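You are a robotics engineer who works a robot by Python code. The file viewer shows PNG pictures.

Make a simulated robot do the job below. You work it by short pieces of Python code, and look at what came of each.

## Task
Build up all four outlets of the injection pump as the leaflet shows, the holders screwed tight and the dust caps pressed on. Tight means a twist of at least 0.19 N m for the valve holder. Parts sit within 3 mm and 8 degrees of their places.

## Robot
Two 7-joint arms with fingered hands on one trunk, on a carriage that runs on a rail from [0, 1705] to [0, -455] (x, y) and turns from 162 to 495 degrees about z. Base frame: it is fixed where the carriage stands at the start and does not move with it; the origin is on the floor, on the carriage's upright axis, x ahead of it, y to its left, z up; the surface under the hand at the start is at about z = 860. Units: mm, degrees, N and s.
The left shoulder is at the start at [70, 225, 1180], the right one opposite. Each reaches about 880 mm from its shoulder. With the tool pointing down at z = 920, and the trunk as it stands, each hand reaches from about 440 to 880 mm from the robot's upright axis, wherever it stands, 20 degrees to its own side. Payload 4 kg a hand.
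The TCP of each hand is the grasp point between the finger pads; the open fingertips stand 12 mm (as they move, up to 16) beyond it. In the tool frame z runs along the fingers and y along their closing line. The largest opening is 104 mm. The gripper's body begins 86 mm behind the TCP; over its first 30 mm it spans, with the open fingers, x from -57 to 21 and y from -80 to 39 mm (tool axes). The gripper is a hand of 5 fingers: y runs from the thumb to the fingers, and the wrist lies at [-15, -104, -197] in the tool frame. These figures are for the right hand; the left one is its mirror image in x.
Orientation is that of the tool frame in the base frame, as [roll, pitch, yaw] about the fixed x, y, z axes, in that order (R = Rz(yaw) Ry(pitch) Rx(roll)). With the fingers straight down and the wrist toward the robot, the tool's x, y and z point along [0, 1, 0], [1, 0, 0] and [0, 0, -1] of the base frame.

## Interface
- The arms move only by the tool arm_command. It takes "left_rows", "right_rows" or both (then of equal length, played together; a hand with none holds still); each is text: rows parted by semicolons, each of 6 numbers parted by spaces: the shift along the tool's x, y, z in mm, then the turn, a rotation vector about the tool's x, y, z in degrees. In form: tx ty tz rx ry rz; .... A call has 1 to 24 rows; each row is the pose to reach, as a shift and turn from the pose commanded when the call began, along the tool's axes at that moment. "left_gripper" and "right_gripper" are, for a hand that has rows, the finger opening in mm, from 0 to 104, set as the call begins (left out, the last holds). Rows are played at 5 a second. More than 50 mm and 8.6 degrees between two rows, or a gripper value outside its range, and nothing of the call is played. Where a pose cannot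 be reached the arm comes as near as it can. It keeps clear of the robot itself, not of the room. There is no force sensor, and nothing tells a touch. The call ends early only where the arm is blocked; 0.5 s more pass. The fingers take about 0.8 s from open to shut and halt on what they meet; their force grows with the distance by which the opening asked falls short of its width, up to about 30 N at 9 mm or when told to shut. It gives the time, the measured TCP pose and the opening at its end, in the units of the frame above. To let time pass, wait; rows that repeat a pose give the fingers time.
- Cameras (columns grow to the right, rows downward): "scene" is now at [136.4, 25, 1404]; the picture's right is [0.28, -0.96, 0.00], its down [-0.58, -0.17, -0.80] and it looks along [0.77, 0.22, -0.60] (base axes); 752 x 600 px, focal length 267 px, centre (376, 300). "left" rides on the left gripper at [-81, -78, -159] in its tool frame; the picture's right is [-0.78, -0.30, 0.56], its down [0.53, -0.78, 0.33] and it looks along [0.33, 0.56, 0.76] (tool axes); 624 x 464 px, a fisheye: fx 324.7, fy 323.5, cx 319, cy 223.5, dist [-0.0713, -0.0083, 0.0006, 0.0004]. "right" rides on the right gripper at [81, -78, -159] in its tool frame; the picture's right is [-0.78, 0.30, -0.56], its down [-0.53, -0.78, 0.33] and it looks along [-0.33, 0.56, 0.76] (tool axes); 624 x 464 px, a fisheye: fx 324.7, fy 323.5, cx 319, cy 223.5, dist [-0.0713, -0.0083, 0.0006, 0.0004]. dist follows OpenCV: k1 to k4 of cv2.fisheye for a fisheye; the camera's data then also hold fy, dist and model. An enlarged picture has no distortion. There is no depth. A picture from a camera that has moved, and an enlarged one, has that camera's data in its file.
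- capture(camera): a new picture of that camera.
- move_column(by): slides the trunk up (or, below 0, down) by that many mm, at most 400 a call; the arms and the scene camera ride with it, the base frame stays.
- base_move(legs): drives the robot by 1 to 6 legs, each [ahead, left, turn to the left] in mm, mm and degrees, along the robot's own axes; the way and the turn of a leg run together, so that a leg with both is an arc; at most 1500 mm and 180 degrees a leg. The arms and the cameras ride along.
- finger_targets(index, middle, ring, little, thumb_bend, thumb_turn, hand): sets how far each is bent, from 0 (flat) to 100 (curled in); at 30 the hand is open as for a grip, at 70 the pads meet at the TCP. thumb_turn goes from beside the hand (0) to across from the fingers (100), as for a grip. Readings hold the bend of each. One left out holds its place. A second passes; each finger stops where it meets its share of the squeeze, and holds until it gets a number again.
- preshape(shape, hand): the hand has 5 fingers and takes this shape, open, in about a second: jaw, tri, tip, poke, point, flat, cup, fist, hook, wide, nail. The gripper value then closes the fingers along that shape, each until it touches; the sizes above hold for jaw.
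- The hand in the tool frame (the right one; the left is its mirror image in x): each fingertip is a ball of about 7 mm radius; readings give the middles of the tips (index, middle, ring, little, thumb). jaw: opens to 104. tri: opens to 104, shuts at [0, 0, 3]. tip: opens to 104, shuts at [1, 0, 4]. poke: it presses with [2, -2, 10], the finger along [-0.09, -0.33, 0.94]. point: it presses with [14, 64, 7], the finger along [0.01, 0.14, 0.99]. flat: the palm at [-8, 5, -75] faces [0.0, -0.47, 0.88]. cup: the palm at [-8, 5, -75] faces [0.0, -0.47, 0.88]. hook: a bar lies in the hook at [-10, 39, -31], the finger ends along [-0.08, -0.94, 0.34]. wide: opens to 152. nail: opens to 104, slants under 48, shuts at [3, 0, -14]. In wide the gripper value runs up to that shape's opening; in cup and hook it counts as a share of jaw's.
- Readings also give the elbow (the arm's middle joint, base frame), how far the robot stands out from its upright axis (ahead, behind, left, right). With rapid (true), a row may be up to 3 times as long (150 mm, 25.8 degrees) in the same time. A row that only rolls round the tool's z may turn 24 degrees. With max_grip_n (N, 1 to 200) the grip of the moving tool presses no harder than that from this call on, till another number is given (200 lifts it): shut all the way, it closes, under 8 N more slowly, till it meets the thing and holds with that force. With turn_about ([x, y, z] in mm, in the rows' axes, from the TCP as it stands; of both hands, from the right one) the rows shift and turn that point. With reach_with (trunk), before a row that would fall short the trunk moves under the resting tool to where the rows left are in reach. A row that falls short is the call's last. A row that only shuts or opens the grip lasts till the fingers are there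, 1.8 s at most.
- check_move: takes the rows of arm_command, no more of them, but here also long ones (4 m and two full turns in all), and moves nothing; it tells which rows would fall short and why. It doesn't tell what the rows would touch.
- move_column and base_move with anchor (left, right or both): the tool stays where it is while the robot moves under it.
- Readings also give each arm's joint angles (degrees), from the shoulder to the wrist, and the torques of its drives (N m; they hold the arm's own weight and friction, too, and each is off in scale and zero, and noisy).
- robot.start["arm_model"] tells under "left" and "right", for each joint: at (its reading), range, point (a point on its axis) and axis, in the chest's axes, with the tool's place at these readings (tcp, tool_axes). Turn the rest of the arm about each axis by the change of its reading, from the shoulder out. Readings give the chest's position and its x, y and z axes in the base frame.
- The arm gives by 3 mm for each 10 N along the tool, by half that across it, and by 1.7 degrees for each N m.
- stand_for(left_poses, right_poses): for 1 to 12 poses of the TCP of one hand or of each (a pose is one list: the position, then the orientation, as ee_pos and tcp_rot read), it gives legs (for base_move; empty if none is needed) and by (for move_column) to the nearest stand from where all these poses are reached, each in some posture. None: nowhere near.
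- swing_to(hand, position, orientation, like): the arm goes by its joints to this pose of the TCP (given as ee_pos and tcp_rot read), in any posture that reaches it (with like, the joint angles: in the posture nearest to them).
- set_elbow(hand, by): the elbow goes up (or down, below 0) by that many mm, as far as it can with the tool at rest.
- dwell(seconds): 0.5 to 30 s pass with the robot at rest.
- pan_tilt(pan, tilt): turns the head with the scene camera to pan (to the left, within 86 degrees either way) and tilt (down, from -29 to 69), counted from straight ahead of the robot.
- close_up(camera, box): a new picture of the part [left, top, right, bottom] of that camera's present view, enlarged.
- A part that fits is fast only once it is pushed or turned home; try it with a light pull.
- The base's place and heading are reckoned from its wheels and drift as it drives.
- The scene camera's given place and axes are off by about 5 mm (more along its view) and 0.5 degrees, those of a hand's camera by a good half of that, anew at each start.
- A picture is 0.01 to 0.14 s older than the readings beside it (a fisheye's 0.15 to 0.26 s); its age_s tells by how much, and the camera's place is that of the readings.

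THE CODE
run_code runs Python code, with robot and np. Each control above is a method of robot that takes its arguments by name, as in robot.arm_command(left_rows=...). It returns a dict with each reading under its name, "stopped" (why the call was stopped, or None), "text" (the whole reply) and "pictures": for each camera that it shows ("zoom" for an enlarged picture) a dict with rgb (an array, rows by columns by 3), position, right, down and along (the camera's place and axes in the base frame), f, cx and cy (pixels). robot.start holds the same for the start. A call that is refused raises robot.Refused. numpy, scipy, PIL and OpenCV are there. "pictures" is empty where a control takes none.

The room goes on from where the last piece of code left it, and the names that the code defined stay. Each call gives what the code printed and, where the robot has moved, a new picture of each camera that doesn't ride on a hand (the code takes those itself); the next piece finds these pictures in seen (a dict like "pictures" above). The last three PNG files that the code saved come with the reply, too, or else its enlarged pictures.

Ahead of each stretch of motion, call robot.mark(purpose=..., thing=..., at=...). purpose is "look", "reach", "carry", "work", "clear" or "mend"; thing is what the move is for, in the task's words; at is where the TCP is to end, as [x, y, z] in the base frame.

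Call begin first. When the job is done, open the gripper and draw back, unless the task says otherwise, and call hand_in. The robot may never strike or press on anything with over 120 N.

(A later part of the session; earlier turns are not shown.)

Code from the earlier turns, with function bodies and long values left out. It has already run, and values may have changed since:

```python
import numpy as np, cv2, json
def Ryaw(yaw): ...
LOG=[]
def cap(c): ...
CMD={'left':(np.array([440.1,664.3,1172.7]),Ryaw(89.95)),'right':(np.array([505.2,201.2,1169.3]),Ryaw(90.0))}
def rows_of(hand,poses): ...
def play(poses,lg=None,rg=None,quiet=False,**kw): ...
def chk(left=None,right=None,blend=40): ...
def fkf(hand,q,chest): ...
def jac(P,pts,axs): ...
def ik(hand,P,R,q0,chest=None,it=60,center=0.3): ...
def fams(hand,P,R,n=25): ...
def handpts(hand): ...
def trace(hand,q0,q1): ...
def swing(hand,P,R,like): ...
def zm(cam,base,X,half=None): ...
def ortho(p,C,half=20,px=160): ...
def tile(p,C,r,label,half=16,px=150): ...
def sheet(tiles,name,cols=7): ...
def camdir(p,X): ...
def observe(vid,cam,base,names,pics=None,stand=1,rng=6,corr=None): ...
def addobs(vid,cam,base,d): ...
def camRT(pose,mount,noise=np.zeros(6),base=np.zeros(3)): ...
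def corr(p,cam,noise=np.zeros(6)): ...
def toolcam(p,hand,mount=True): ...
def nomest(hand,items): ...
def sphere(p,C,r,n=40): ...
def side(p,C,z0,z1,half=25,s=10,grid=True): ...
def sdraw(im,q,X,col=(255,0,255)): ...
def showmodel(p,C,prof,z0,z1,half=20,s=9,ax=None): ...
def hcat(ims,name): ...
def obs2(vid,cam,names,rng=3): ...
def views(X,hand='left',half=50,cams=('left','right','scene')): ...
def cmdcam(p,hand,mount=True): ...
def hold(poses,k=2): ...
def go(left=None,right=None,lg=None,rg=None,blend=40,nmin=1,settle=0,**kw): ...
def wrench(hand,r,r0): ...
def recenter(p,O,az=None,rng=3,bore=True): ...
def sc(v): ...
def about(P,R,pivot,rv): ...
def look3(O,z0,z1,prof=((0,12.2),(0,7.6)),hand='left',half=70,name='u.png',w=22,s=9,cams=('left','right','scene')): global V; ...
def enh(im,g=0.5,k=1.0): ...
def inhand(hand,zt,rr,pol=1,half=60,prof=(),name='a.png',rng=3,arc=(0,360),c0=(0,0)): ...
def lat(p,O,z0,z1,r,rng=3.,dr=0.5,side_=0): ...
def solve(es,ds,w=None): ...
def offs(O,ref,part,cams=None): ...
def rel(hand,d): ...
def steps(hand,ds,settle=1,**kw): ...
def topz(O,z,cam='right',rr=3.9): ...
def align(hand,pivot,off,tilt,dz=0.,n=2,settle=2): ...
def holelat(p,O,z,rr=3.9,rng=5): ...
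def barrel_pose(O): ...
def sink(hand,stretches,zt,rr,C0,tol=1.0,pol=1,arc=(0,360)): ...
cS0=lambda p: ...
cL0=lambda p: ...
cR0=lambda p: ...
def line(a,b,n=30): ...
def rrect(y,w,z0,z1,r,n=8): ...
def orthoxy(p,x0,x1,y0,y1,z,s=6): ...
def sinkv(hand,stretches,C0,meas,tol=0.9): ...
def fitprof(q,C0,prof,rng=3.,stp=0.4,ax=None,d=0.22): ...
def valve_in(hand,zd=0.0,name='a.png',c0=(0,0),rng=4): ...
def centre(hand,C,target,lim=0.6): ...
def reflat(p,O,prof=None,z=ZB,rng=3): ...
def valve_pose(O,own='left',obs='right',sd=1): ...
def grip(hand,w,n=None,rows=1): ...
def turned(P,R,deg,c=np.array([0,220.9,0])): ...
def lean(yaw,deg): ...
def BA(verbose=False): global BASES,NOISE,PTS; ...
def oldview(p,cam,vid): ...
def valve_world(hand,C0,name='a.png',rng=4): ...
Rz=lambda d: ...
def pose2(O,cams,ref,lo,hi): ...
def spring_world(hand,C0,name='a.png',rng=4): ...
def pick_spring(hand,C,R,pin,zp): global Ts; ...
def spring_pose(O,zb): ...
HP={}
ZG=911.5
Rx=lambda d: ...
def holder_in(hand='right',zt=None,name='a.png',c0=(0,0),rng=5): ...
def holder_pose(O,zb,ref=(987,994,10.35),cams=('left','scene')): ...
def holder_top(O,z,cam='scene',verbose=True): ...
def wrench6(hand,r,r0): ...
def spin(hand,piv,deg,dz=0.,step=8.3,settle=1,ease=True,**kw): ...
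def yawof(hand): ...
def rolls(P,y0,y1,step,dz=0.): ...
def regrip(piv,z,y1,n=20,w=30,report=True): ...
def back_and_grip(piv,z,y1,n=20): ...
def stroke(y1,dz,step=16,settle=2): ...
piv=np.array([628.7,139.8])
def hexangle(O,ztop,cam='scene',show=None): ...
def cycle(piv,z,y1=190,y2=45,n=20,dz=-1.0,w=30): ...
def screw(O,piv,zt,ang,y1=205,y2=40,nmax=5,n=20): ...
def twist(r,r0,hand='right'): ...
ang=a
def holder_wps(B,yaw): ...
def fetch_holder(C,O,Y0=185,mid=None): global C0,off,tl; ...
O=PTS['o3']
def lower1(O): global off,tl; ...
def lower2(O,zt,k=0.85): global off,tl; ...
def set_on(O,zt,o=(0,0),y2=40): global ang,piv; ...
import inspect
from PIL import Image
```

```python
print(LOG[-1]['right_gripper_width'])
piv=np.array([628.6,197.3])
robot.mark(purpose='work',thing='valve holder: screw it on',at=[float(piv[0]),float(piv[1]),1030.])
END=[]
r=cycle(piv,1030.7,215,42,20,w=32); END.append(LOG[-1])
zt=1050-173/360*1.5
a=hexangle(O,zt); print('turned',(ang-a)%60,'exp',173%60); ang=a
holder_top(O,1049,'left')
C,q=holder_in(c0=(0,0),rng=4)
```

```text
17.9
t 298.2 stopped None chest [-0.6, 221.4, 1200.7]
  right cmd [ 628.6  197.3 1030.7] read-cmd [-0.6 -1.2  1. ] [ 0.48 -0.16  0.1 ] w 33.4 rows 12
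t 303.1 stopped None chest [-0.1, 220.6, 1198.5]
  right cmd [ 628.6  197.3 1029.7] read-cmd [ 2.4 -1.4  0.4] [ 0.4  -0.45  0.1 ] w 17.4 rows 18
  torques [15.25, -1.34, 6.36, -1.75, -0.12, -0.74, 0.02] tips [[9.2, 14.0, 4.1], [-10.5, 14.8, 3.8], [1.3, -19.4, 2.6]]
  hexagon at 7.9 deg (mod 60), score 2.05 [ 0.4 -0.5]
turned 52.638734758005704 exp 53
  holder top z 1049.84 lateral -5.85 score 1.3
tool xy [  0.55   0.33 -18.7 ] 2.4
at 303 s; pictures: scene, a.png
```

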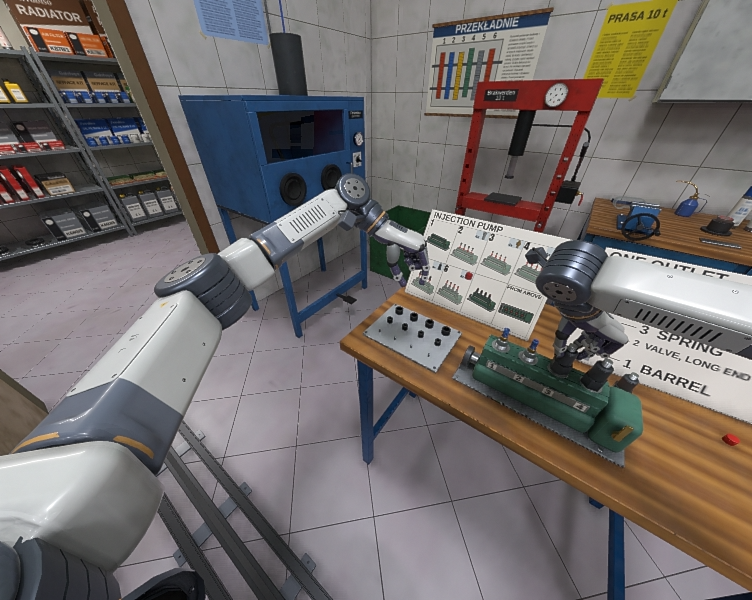

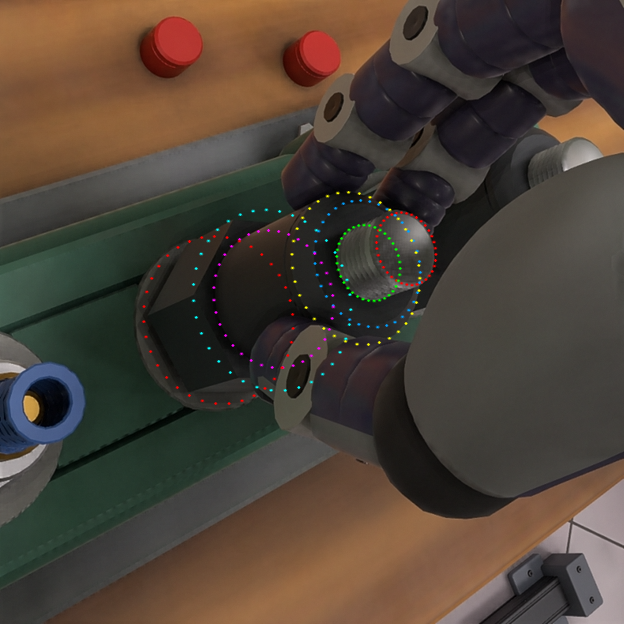

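```python
zt,ang=screw(O,piv,zt,ang,y1=215,y2=42,nmax=7)
print(zt)
look3(O,965,1075,prof=[(0,12.5),(-10,19)],hand='right',half=80,w=28,s=7,cams=('left','scene'))
```

```text
t 306.8 stopped None chest [0.5, 220.6, 1195.4]
  right cmd [ 628.6   197.3  1029.98] read-cmd [1.1 0.2 0.2] [ 0.56 -0.09  0.7 ] w 31.9 rows 12
t 310.8 stopped None chest [0.4, 219.9, 1194.9]
  right cmd [ 628.6   197.3  1028.98] read-cmd [ 1.3 -1.2 -0.2] [-0.16 -0.28  0.1 ] w 19.9 rows 18
  torques [15.45, 0.25, 6.89, -1.84, -0.45, -0.7, -0.01] tips [[8.3, 16.5, 3.8], [-9.5, 15.0, 3.9], [1.0, -17.9, 3.6]]
  hexagon at 13.9 deg (mod 60), score 1.87 [ 0.4 -0.5]
stroke 0 turned mod 60: 54.0 dev 1.0
t 314.5 stopped None chest [-0.3, 220.2, 1193.1]
  right cmd [ 628.6   197.3  1029.26] read-cmd [ 1.1 -1.8  0.1] [ 0.62 -0.18  0.6 ] w 31.1 rows 12
t 318.5 stopped None chest [-0.4, 220.6, 1192.3]
  right cmd [ 628.6   197.3  1028.26] read-cmd [ 2.  -2.2  1. ] [ 0.47 -0.52  0.2 ] w 18.3 rows 18
  torques [14.27, -1.97, 6.14, -1.33, 0.26, -0.34, -0.05] tips [[8.9, 16.0, 3.9], [-9.1, 15.2, 3.3], [0.8, -20.3, 1.8]]
  hexagon at 22.2 deg (mod 60), score 1.54 [ 0.3 -0.5]
stroke 1 turned mod 60: 51.8 dev -1.2
t 322.1 stopped None chest [-1.1, 221.3, 1197.6]
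  right cmd [ 628.6   197.3  1028.54] read-cmd [ 0.  -0.7  0.7] [ 0.5  -0.02  0.3 ] w 28.3 rows 12
t 326.5 stopped None chest [1.6, 220.8, 1193.4]
  right cmd [ 628.6   197.3  1027.54] read-cmd [ 1.7 -0.4 -0. ] [ 0.27 -0.3   0.  ] w 18.9 rows 18
  torques [15.3, -0.21, 6.47, -2.15, -0.22, -1.09, 0.04] tips [[8.4, 15.2, 3.6], [-9.9, 17.2, 2.9], [-0.3, -18.2, 2.9]]
  hexagon at 29.8 deg (mod 60), score 1.66 [ 0.2 -0.4]
stroke 2 turned mod 60: 52.4 dev -0.6
t 330.2 stopped None chest [0.1, 221.6, 1201.9]
  right cmd [ 628.6   197.3  1027.82] read-cmd [-0.5  0.1 -0.2] [0.72 0.02 0.4 ] w 29.8 rows 12
t 334.2 stopped None chest [-0.3, 219.8, 1200.4]
  right cmd [ 628.6   197.3  1026.82] read-cmd [ 0.9 -1.   0.5] [ 0.13 -0.15 -0.1 ] w 18.8 rows 18
  torques [15.22, -1.9, 7.03, -1.67, -0.28, -0.31, -0.05] tips [[9.7, 14.4, 4.4], [-8.2, 16.1, 3.9], [0.2, -18.6, 2.9]]
  hexagon at 38.2 deg (mod 60), score 1.84 [ 0.4 -0.4]
stroke 3 turned mod 60: 51.5 dev -1.5
t 337.9 stopped None chest [0.6, 220.5, 1194.5]
  right cmd [ 628.6  197.3 1027.1] read-cmd [-0.9 -0.2  1.1] [0.44 0.07 0.5 ] w 29.9 rows 12
t 341.8 stopped None chest [1.7, 220.7, 1195.1]
  right cmd [ 628.6  197.3 1026.1] read-cmd [ 1.3 -0.8 -0.1] [ 0.11 -0.57 -0.1 ] w 19.4 rows 18
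  torques [14.91, -1.45, 6.62, -1.89, 0.0, -0.84, -0.07] tips [[9.4, 16.8, 3.7], [-9.2, 16.3, 3.1], [0.8, -18.8, 2.3]]
  hexagon at 46.5 deg (mod 60), score 2.12 [ 0.5 -0.5]
stroke 4 turned mod 60: 51.8 dev -1.2
t 345.5 stopped None chest [-0.4, 220.7, 1196.3]
  right cmd [ 628.6   197.3  1026.38] read-cmd [ 0.9  0.1 -0.2] [ 0.48 -0.15  0.3 ] w 29.1 rows 12
t 350.1 stopped None chest [0.6, 221.2, 1194.3]
  right cmd [ 628.6   197.3  1025.38] read-cmd [ 0.2 -0.9  0. ] [ 0.19 -0.36  0.1 ] w 18.9 rows 18
  torques [15.36, -0.58, 6.96, -2.31, -0.53, -0.37, 0.08] tips [[8.4, 17.2, 4.0], [-9.2, 15.8, 3.1], [1.3, -18.3, 2.4]]
  hexagon at 52.2 deg (mod 60), score 2.27 [ 0.9 -0.6]
stroke 5 turned mod 60: 54.3 dev 1.3
t 353.8 stopped None chest [0.3, 221.0, 1194.6]
  right cmd [ 628.6   197.3  1025.65] read-cmd [ 0.1  0.1 -0.4] [ 0.56 -0.1   0.4 ] w 29.5 rows 12
t 358.6 stopped None chest [2.6, 222.1, 1189.4]
  right cmd [ 628.6   197.3  1024.65] read-cmd [9.3 2.6 0.6] [ 0.16 -1.07  0.4 ] w 8.8 rows 18
  torques [12.67, 0.24, 4.3, 1.82, 3.01, -3.14, -0.49] tips [[8.5, 8.1, 3.6], [-7.5, 16.4, 4.5], [11.7, 2.8, -1.4]]
  hexagon at 21.5 deg (mod 60), score 1.71 [ 1.2 -0.8]
stroke 6 turned mod 60: 30.7 dev -22.3
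1044.2333333333336
at 359 s; pictures: scene, u.png
```

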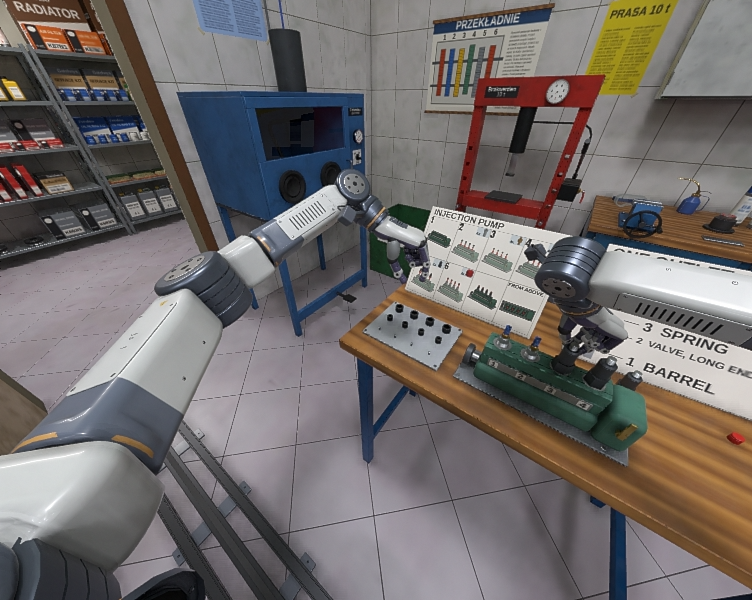

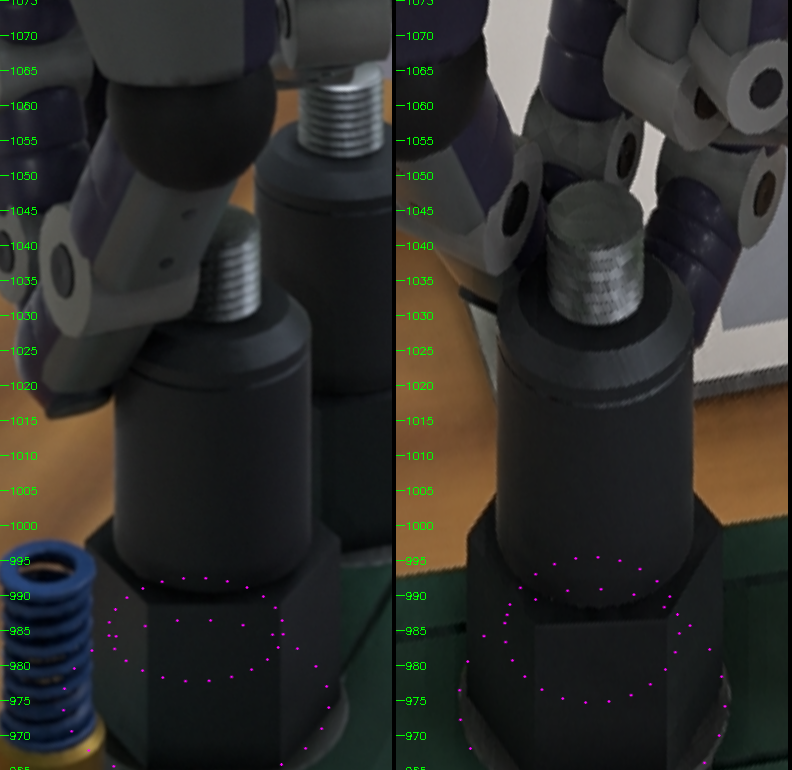

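```python
P,R=CMD['right']
Pn=np.array([piv[0],piv[1],1025.5])
P1=P+np.array([9,3.5,0.])
play({'right':[(P1,R),(P1,R),(P1,R),(P1*.5+Pn*.5,R)]+rolls(Pn,42,125,20)},rg=32,quiet=True)
r=play(hold({'right':[(Pn,Ryaw(125))]*4},0),rg=0,max_grip_n=28,quiet=True); print(r['right_fingertips'])
a0=hexangle(O,1044.8); i0=len(LOG)-1
r=play(hold({'right':rolls(Pn,125,92,9)},2),quiet=True); iT=len(LOG)-1
print(r['right_joint torques'],r['right_fingertips'])
a1=hexangle(O,1044.8); print('turned',(a0-a1+10)%60-10)
print(twist(LOG[iT],LOG[i0]))
look3(O,965,1075,prof=[(0,12.5),(-10,19)],hand='right',half=80,w=28,s=7,cams=('left','scene'))
```

```text
t 361.0 stopped None chest [1.8, 221.1, 1190.1]
  right cmd [ 628.6  197.3 1025.5] read-cmd [ 0.7 -0.3  0.6] [-0.11 -0.2   0.3 ] w 32.3 rows 10
t 362.6 stopped None chest [1.7, 220.9, 1190.1]
  right cmd [ 628.6  197.3 1025.5] read-cmd [ 0.3 -0.7  0.2] [ 0.03 -0.22  0.1 ] w 16.5 rows 4
[[9.4, 16.3, 4.0], [-8.7, 16.4, 4.1], [-25.0, -6.6, -62.5], [-36.1, -6.9, -68.2], [-0.3, -17.6, 3.5]]
  hexagon at 21.3 deg (mod 60), score 2.03 [ 1.2 -0.8]
t 364.2 stopped None chest [0.5, 222.5, 1190.1]
  right cmd [ 628.6  197.3 1025.5] read-cmd [ 0.   1.7 -1.1] [ 0.52 -0.38  1.1 ] w 16.3 rows 7
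[14.52, 1.23, 6.81, -3.83, -1.25, -1.57, 0.14] [[8.5, 13.9, 3.5], [-10.7, 17.3, 3.7], [-25.0, -4.5, -65.1], [-36.6, -6.5, -71.5], [-10.6, -16.2, 1.4]]
  hexagon at 21.6 deg (mod 60), score 1.80 [ 0.5 -0.6]
turned -0.36940956412282944
(array([-8.8, -2.2, -4. ]), np.float64(-0.45), np.float64(0.04))
at 364 s; pictures: scene, u.png
```

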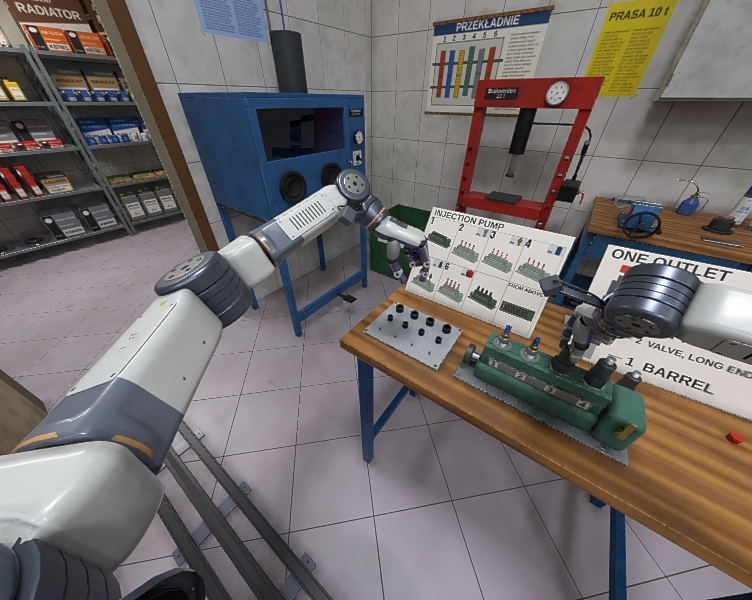

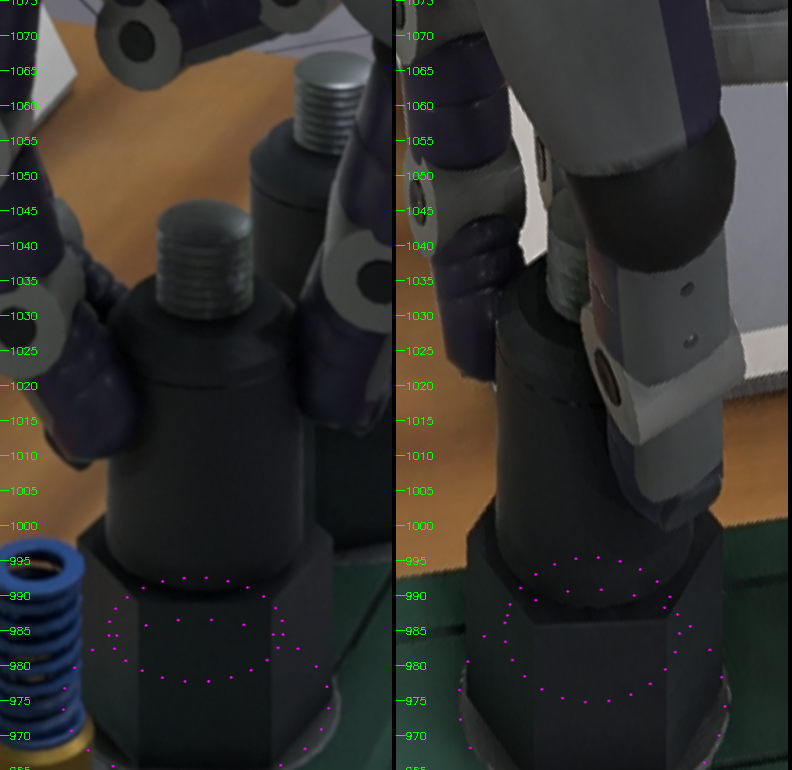

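```python
robot.mark(purpose='clear',thing='valve holder on outlet 3',at=[float(piv[0]),float(piv[1]),1075.])
r=grip('right',32,None,1); print(twist(LOG[iT],LOG[-1])); a2=hexangle(O,1044.8)
B=np.array(HP['h4'][:2])+[-1.1,-1.6]; print(HP)
wps=holder_wps(B,90)
chk(right=wps,blend=[14,50,25])
```

```text
t 365.6 stopped None chest [0.2, 221.7, 1189.7]
  right cmd [ 628.6  197.3 1025.5] read-cmd [ 0.  -1.1 -0.1] [ 0.21 -0.29  0.2 ] w 33.5 rows 1
[[9.0, 23.7, 3.9], [-9.6, 22.6, 3.4], [-24.2, -7.6, -57.0], [-35.8, -8.0, -64.3], [-0.9, -23.5, 2.8]] [58.0, 57.0, 96.0, 97.0, 56.0, 100.0]
(array([-6.8, -1. , -2.9]), np.float64(-0.43), np.float64(0.04))
  hexagon at 21.4 deg (mod 60), score 1.78 [ 0.9 -0.6]
{'h1': array([622.28041422,  11.97618915, 930.2       ]), 'h2': array([ 633.45979566, -107.20160941,  930.2       ]), 'h3': array([770.9843347 ,  45.49542372, 930.2       ]), 'h4': array([ 571.80997969, -237.85077951,  930.2       ])}
rows 18
every row is in reach
right fingertips at the last pose, as now bent (base frame): [[596.0, -231.0, 906.0], [596.0, -249.0, 906.0], [566.0, -265.0, 967.0], [565.0, -276.0, 974.0], [549.0, -241.0, 907.0]]
at 366 s; pictures: scene, 990_zoom.png
```

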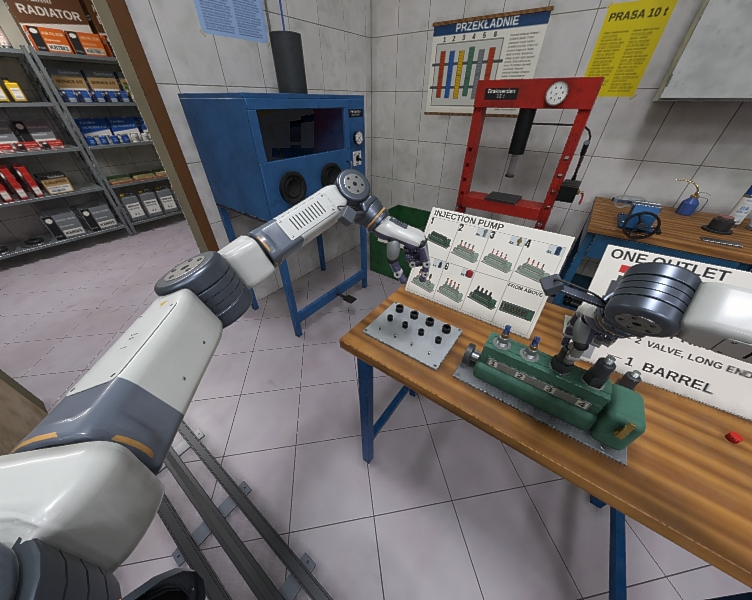

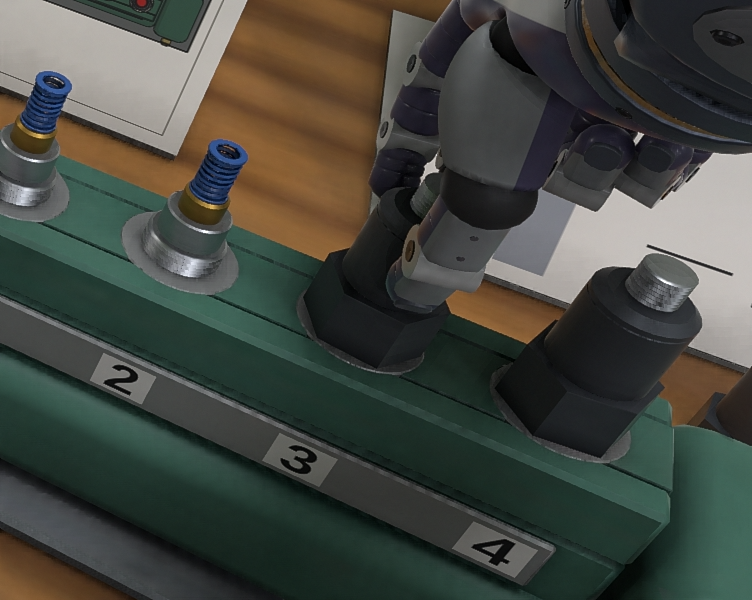

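```python
robot.mark(purpose='reach',thing='valve holder for outlet 2',at=[float(B[0]),float(B[1]),ZG])
r=go(right=wps,rg=42,blend=[14,50,25],settle=1)
C,q=holder_in()
```

```text
t 369.7 stopped None chest [0.0, 220.4, 1194.2]
right [573.8, -240.4, 912.1] [180.0, -0.3, 90.4] w 42.6 q [114.3, 114.4, -118.7, 102.4, 70.7, -49.8, 14.3] elb [153.8, -299.0, 1134.8]
  right cmd [ 570.71 -239.45  911.5 ] read-cmd [ 3.1 -0.9  0.6] [0.3 0.  0.4] w 42.6 rows 19
tool xy [  0.72  -2.94 -18.7 ] 2.8
at 370 s; pictures: scene, a.png
```

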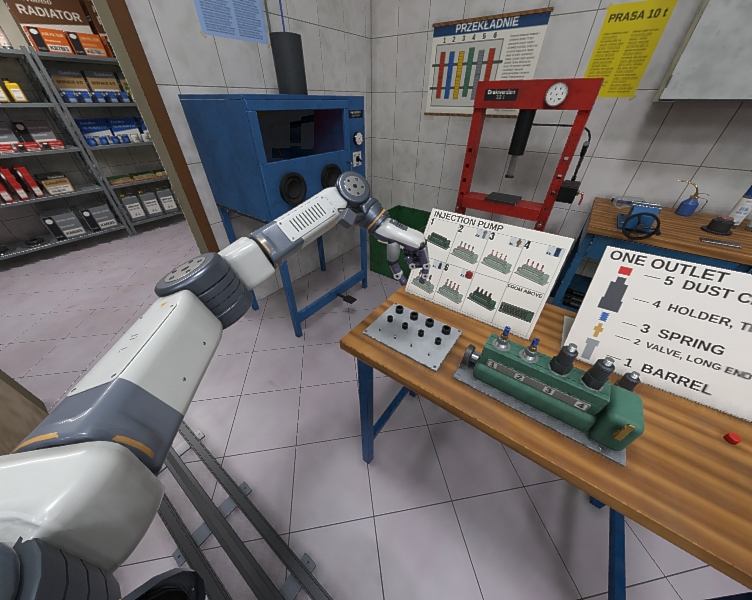

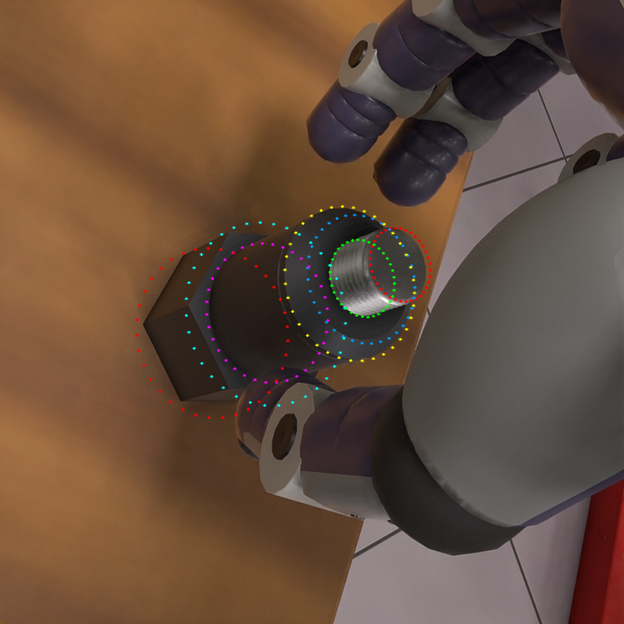

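```python
C,q=holder_in()
for z in (-16.7,-17.7,-19.7): holder_in(zt=z,name=None)
```

```text
tool xy [  0.72  -2.94 -18.7 ] 2.8
tool xy [ -0.19  -1.99 -16.7 ] 2.9
tool xy [  0.29  -2.44 -17.7 ] 2.7
tool xy [  1.21  -3.4  -19.7 ] 2.5
at 370 s; pictures: a.png
```

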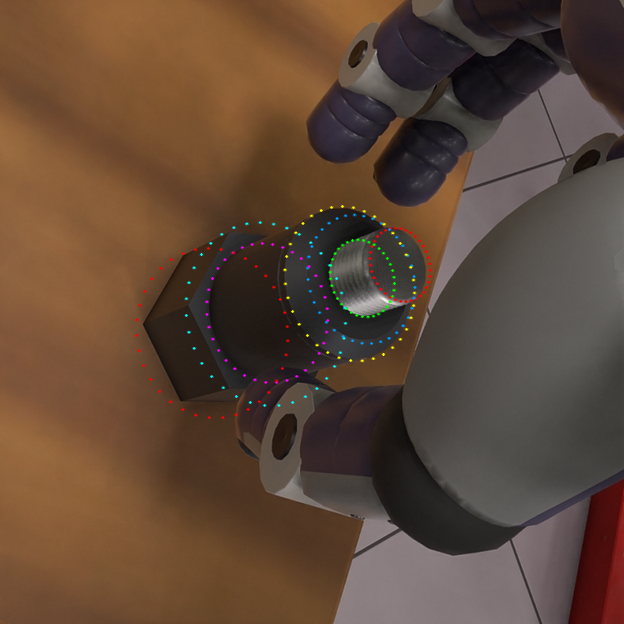

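```python
O=PTS['o2']
fetch_holder(np.array([0.2,-1.5,-18.7]),O)
```

```text
t 370.2 stopped None chest [0.0, 220.4, 1194.1]
  right cmd [ 568.61 -239.25  911.5 ] read-cmd [ 1.4 -0.6 -0.9] [0.2 0.  0.4] w 42.6 rows 1
t 372.2 stopped None chest [0.1, 220.6, 1194.1]
  right cmd [ 568.61 -239.25  911.5 ] read-cmd [ 1.4 -0.2 -0.8] [0.2 0.  0.4] w 19.2 rows 3
[[8.9, 13.5, 3.6], [-9.0, 17.5, 4.1], [-24.8, -6.7, -60.1], [-35.7, -8.1, -65.8], [0.6, -18.9, 3.0]] [65.0, 62.0, 98.0, 99.0, 62.0, 100.0]
tool xy [ -1.19   0.06 -18.7 ] 2.8
t 376.7 stopped None chest [-0.2, 221.3, 1193.5]
right [628.3, 253.2, 1083.1] [-179.9, 0.1, -174.8] w 17.4 q [106.5, 46.0, -101.0, 81.0, 126.5, -65.3, -45.6] elb [451.3, -95.8, 1265.7]
  right cmd [ 627.16  254.99 1083.5 ] read-cmd [ 1.1 -1.8 -0.4] [-0.09 -0.11  0.2 ] w 17.4 rows 22
tool xy [ -2.7    0.56 -18.7 ] 2.6
  left: ref 1.60 r 10.50 hex 0.10/-0.10 r 18.35 body -0.50 r 13.85 stub -1.54 r 6.70 lean -1.3 [-0.9  -0.43]
  scene: ref 0.44 r 10.55 hex 0.80/0.70 r 18.25 body -6.00 r 14.20 stub -0.00 r 6.85 lean -0.8 [-0.08 -1.  ]
  offset [ 1.74 -0.61] lean deg [1.1 0.7]
at 377 s; pictures: scene, a.png, u.png
```

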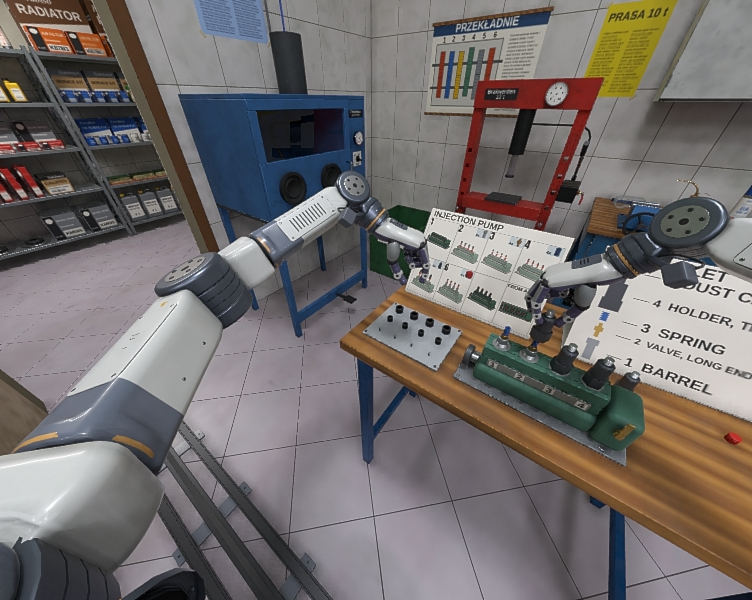

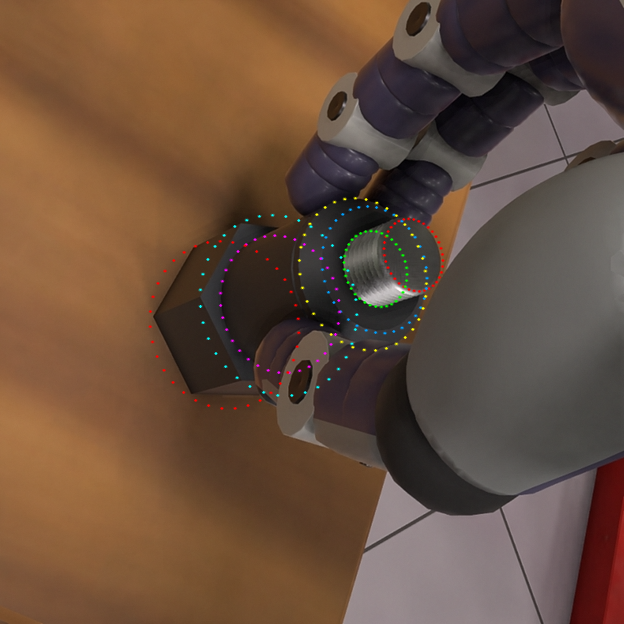

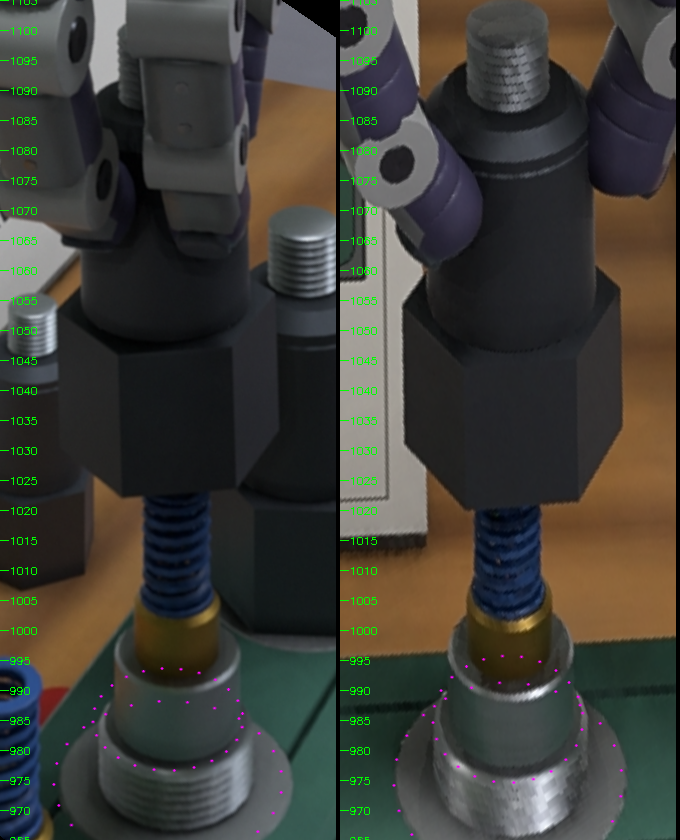

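```python
zt=lower1(O)
```

```text
t 378.4 stopped None chest [-0.2, 221.2, 1193.4]
  right cmd [ 624.41  254.92 1060.39] read-cmd [-0.  -0.9 -1.3] [ 0.21 -0.43  0.11] w 17.4 rows 8
  left: ref 1.20 r 12.80 hex 3.16/3.20 r 18.40 body 3.40 r 14.05 stub -3.94 r 6.70 lean 0.5 [-0.9  -0.43]
  scene: ref 0.36 r 12.85 hex 0.10/0.10 r 18.35 body 0.04 r 14.20 stub 0.34 r 6.90 lean 0.2 [-0.08 -1.  ]
  offset [-2.31  0.47] lean deg [-0.5 -0.2]
  holder top z 1076.18 lateral 0.15 score 2.9
at 378 s; pictures: scene, u.png
```

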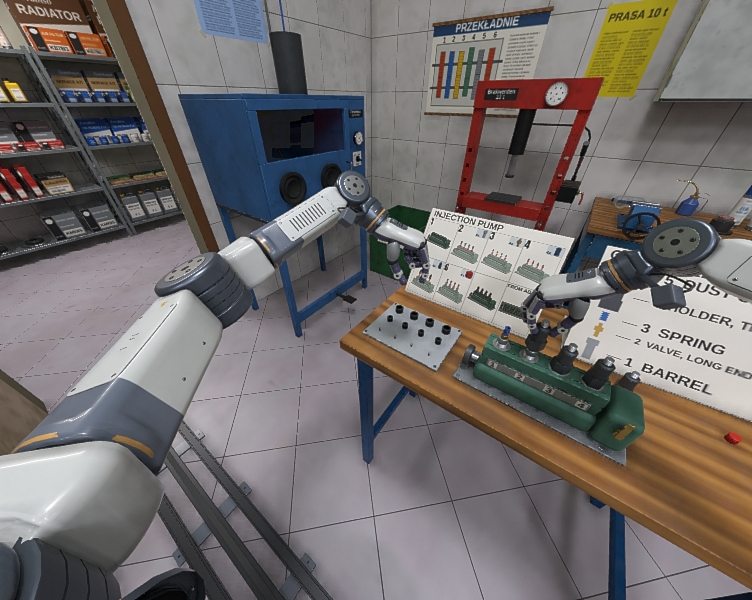

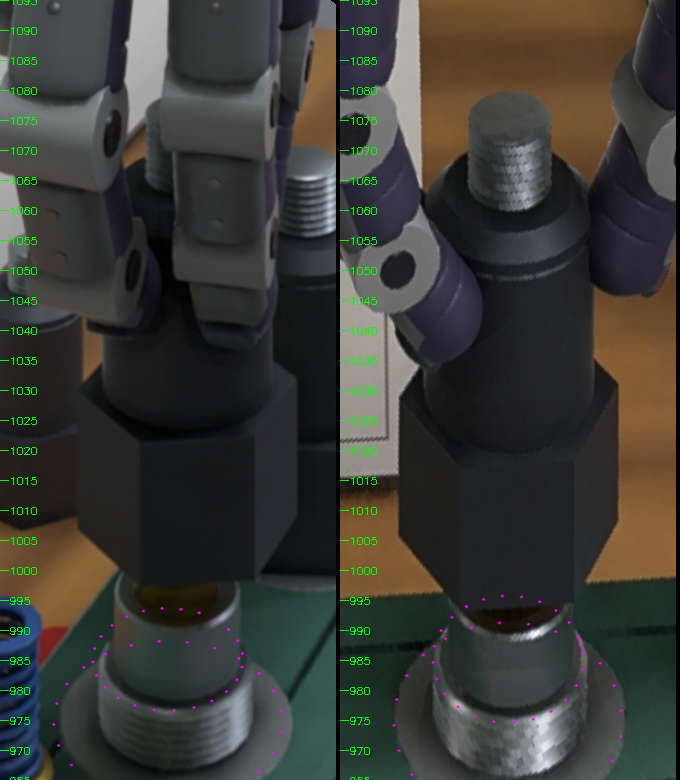

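```python
zt=lower2(O,zt,k=0.75)
```

```text
t 379.9 stopped None chest [-0.2, 221.3, 1193.4]
  right cmd [ 626.14  254.57 1043.71] read-cmd [ 1.4 -0.4 -0.6] [ 0.19 -0.24  0.21] w 18.4 rows 7
force [-1.2 -0.8  0.7]
  left: ref 1.04 r 12.55 hex 0.04/-0.00 r 18.30 body -0.04 r 14.20 stub 5.14 r 7.10 lean -0.2 [-0.9  -0.43]
  scene: ref 0.40 r 12.70 hex 0.36/0.30 r 18.20 body -5.64 r 14.20 stub -0.24 r 6.90 lean -0.6 [-0.08 -1.  ]
  offset [ 1.14 -0.14] lean deg [-0.1  0.6]
  holder top z 1062.93 lateral -0.35 score 3.0
at 380 s; pictures: scene, u.png
```

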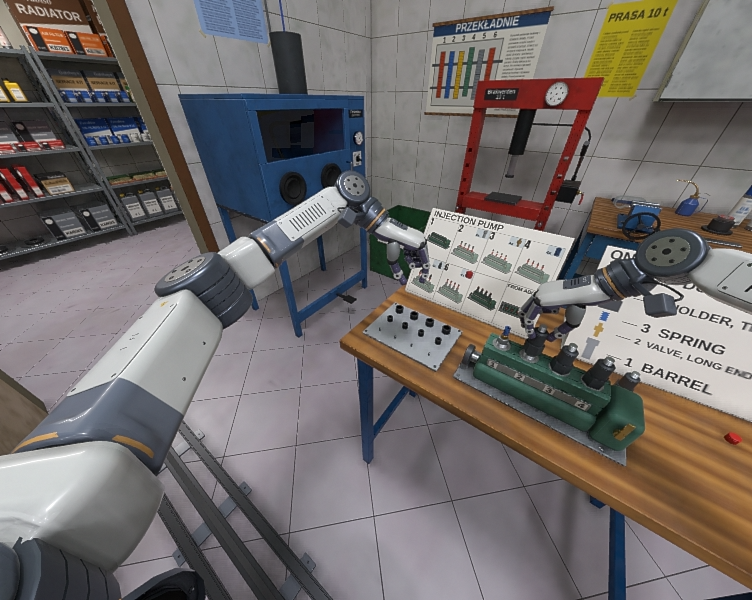

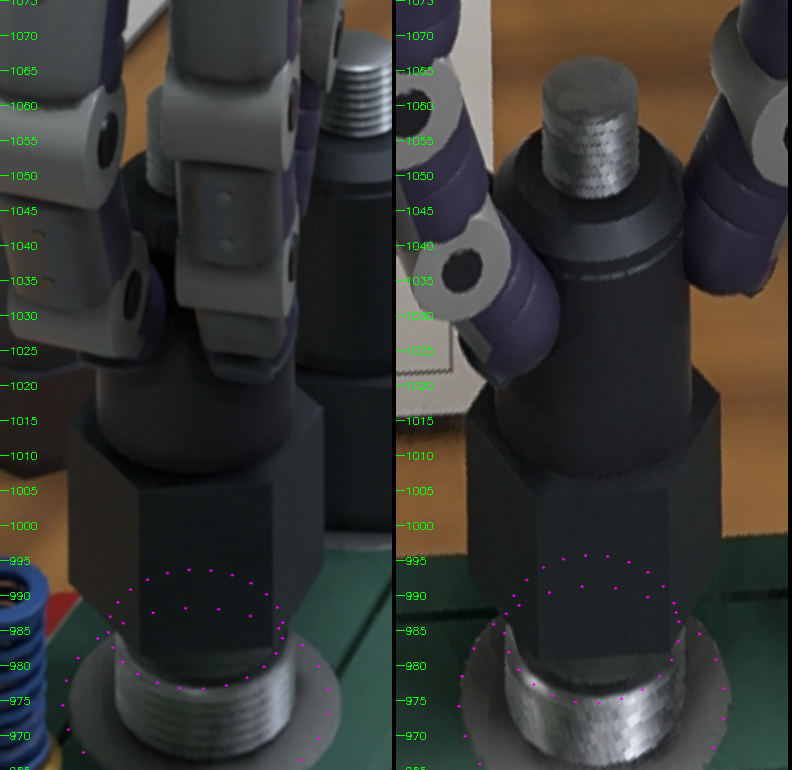

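```python
z=set_on(O,1062.1,(0.7,-0.1),y2=45)
```

```text
t 381.1 stopped None chest [-0.1, 221.1, 1193.5]
  right cmd [ 625.44  254.67 1032.21] read-cmd [ 0.8 -1.6  0.7] [ 0.21 -0.43  0.11] w 18.2 rows 5
force [-1.3  0.9 -1.8]
  holder top z 1050.98 lateral 0.50 score 3.0
tool xy [ -2.42   0.62 -18.7 ] 2.7
  hexagon at 30.3 deg (mod 60), score 1.86 [ 1.1 -0.7]
pivot [627.43 255.26] map [629.44 256.75]
t 384.1 stopped None chest [0.2, 221.6, 1193.8]
  right cmd [ 628.58  256.99 1029.71] read-cmd [ 1.8 -0.3  1.7] [ 0.2  -0.29  0.  ] w 18.7 rows 14
[15.03, -0.96, 5.05, -2.6, 0.37, -1.16, -0.09] [[8.7, 15.4, 3.7], [-8.6, 18.4, 3.9], [-24.9, -4.6, -65.6], [-36.6, -5.5, -71.3], [2.2, -17.6, 2.4]] [117.2, 21.7, -123.5, 90.0, 85.6, -91.6, 126.2]
  holder top z 1049.42 lateral 1.48 score 1.5
  hexagon at 5.9 deg (mod 60), score 2.30 [ 0.2 -0.5]
turned mod 60 24.5 hand 20.0
at 384 s; pictures: scene, u.png
```

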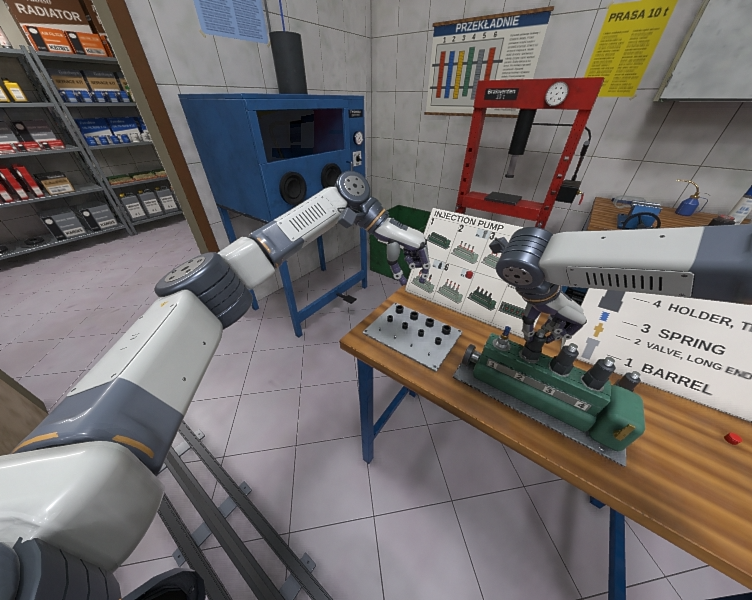

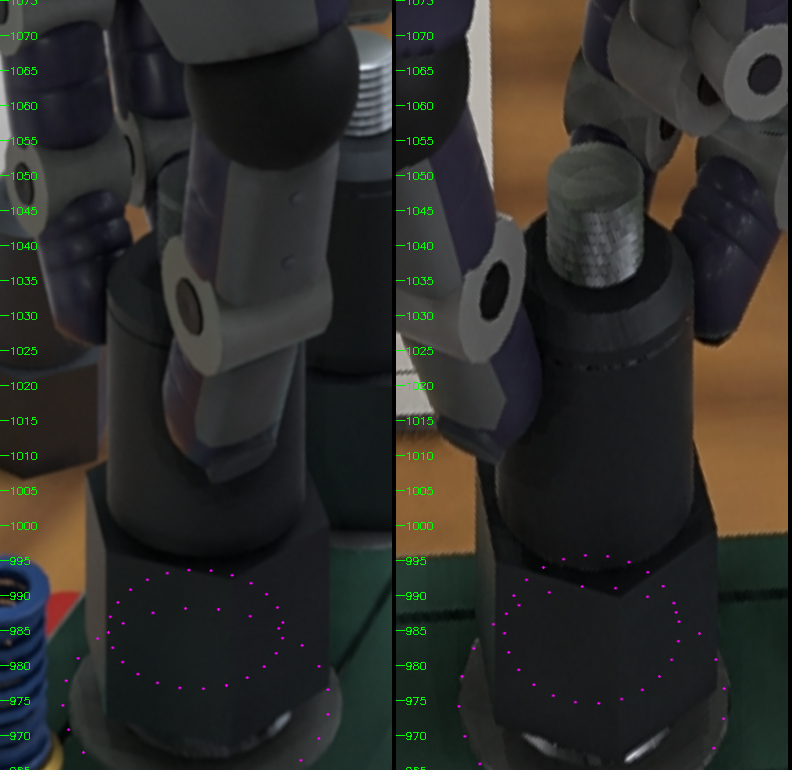

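```python
piv=np.array([628.0,255.2])
zt,ang=screw(O,piv,1050.0,ang,y1=215,y2=45,nmax=7)
print(zt)
look3(O,965,1075,prof=[(0,12.5),(-10,19)],hand='right',half=80,w=28,s=7,cams=('left','scene'))
```

```text
t 387.9 stopped None chest [0.3, 221.7, 1191.3]
  right cmd [ 628.   255.2 1030.7] read-cmd [-1.  -0.2  0.4] [ 0.2  -0.11  0.5 ] w 30.3 rows 12
t 392.1 stopped None chest [0.5, 220.3, 1193.8]
  right cmd [ 628.   255.2 1029.7] read-cmd [ 2.3  2.1 -0.2] [ 0.42 -0.71  0.1 ] w 18.6 rows 17
  torques [16.47, -0.78, 6.43, -1.94, 0.21, -1.0, -0.06] tips [[10.1, 15.3, 4.7], [-9.0, 17.1, 3.6], [2.3, -18.2, 3.4]]
  hexagon at 14.2 deg (mod 60), score 1.89 [ 0.5 -0.5]
stroke 0 turned mod 60: 51.7 dev 1.7
t 395.8 stopped None chest [0.6, 221.3, 1195.3]
  right cmd [ 628.    255.2  1029.99] read-cmd [ 1.3 -0.1  0. ] [0.38 0.15 0.6 ] w 29.8 rows 12
t 399.6 stopped None chest [1.9, 220.9, 1194.5]
  right cmd [ 628.    255.2  1028.99] read-cmd [ 4.  -0.4  0.2] [ 0.5  -0.64  0.3 ] w 19.0 rows 17
  torques [15.82, -0.84, 6.41, -1.48, 0.29, -1.13, -0.14] tips [[9.4, 14.5, 3.2], [-9.1, 17.1, 4.0], [0.7, -19.1, 2.8]]
  hexagon at 27.0 deg (mod 60), score 1.39 [ 0.6 -0.6]
stroke 1 turned mod 60: 47.2 dev -2.8
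t 403.2 stopped None chest [0.6, 221.3, 1187.7]
  right cmd [ 628.    255.2  1029.28] read-cmd [ 0.5 -0.4 -0.4] [0.61 0.18 0.4 ] w 30.7 rows 12
t 407.0 stopped None chest [1.1, 220.8, 1189.6]
  right cmd [ 628.    255.2  1028.28] read-cmd [2.2 0.1 0.4] [ 0.35 -0.35  0.4 ] w 18.5 rows 17
  torques [16.63, -0.91, 6.28, -1.94, 0.01, -0.88, -0.08] tips [[9.9, 15.3, 4.5], [-9.3, 17.0, 3.8], [-0.1, -18.1, 3.2]]
  hexagon at 38.5 deg (mod 60), score 1.61 [ 0.3 -0.4]
stroke 2 turned mod 60: 48.5 dev -1.5
t 410.9 stopped None chest [1.2, 220.8, 1191.8]
  right cmd [ 628.    255.2  1028.58] read-cmd [-0.7  0.1 -0.3] [ 0.42 -0.07  0.3 ] w 28.1 rows 12
t 414.8 stopped None chest [1.3, 221.2, 1188.0]
  right cmd [ 628.    255.2  1027.58] read-cmd [ 2.6 -0.7 -0.1] [ 0.28 -0.71 -0.  ] w 17.3 rows 17
  torques [15.98, 0.43, 5.86, -1.92, 0.14, -1.86, -0.15] tips [[9.9, 14.6, 3.5], [-8.8, 17.2, 4.4], [1.3, -18.5, 3.7]]
  hexagon at 50.0 deg (mod 60), score 2.02 [ 0.3 -0.4]
stroke 3 turned mod 60: 48.5 dev -1.5
t 418.4 stopped None chest [-0.4, 221.7, 1183.7]
  right cmd [ 628.    255.2  1027.87] read-cmd [ 0.2 -0.1  0.9] [0.61 0.18 0.4 ] w 31.4 rows 12
t 422.4 stopped None chest [1.3, 221.5, 1185.7]
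  right cmd [ 628.    255.2  1026.87] read-cmd [3.  0.6 0.9] [ 0.78 -0.49  0.5 ] w 17.8 rows 17
  torques [15.22, -1.01, 5.98, -1.16, 0.72, -1.18, -0.21] tips [[8.8, 14.1, 3.9], [-9.2, 15.7, 4.0], [0.2, -18.5, 3.0]]
  hexagon at 0.7 deg (mod 60), score 1.84 [ 0.7 -0.6]
stroke 4 turned mod 60: 49.3 dev -0.7
t 426.1 stopped None chest [-0.5, 221.1, 1183.8]
  right cmd [ 628.    255.2  1027.16] read-cmd [-0.4 -1.8  1.3] [ 0.29 -0.41  0.6 ] w 31.8 rows 12
t 429.9 stopped None chest [1.3, 221.2, 1185.5]
  right cmd [ 628.    255.2  1026.16] read-cmd [ 3.1 -0.1  1.7] [ 0.   -0.71  0.1 ] w 19.9 rows 17
  torques [15.69, 0.65, 5.33, -2.32, -0.1, -1.71, -0.1] tips [[10.0, 15.0, 4.6], [-9.3, 17.3, 3.1], [0.7, -17.9, 2.6]]
  hexagon at 13.8 deg (mod 60), score 1.64 [ 0.5 -0.6]
stroke 5 turned mod 60: 46.9 dev -3.1
t 433.5 stopped None chest [-0.6, 221.8, 1187.9]
  right cmd [ 628.    255.2  1026.45] read-cmd [ 0.4 -0.7  0.4] [ 0.34 -0.13  0.2 ] w 30.6 rows 12
t 437.7 stopped None chest [0.1, 221.5, 1189.2]
  right cmd [ 628.    255.2  1025.45] read-cmd [ 2.9 -0.2  1.8] [ 0.5  -0.78  0.1 ] w 18.0 rows 17
  torques [15.6, -0.48, 5.69, -1.77, 0.33, -1.08, -0.07] tips [[9.4, 15.1, 4.4], [-8.3, 16.5, 4.6], [1.4, -18.0, 2.7]]
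  hexagon at 23.3 deg (mod 60), score 1.45 [ 0.8 -0.6]
stroke 6 turned mod 60: 50.5 dev 0.5
1045.0416666666672
at 438 s; pictures: scene, u.png
```

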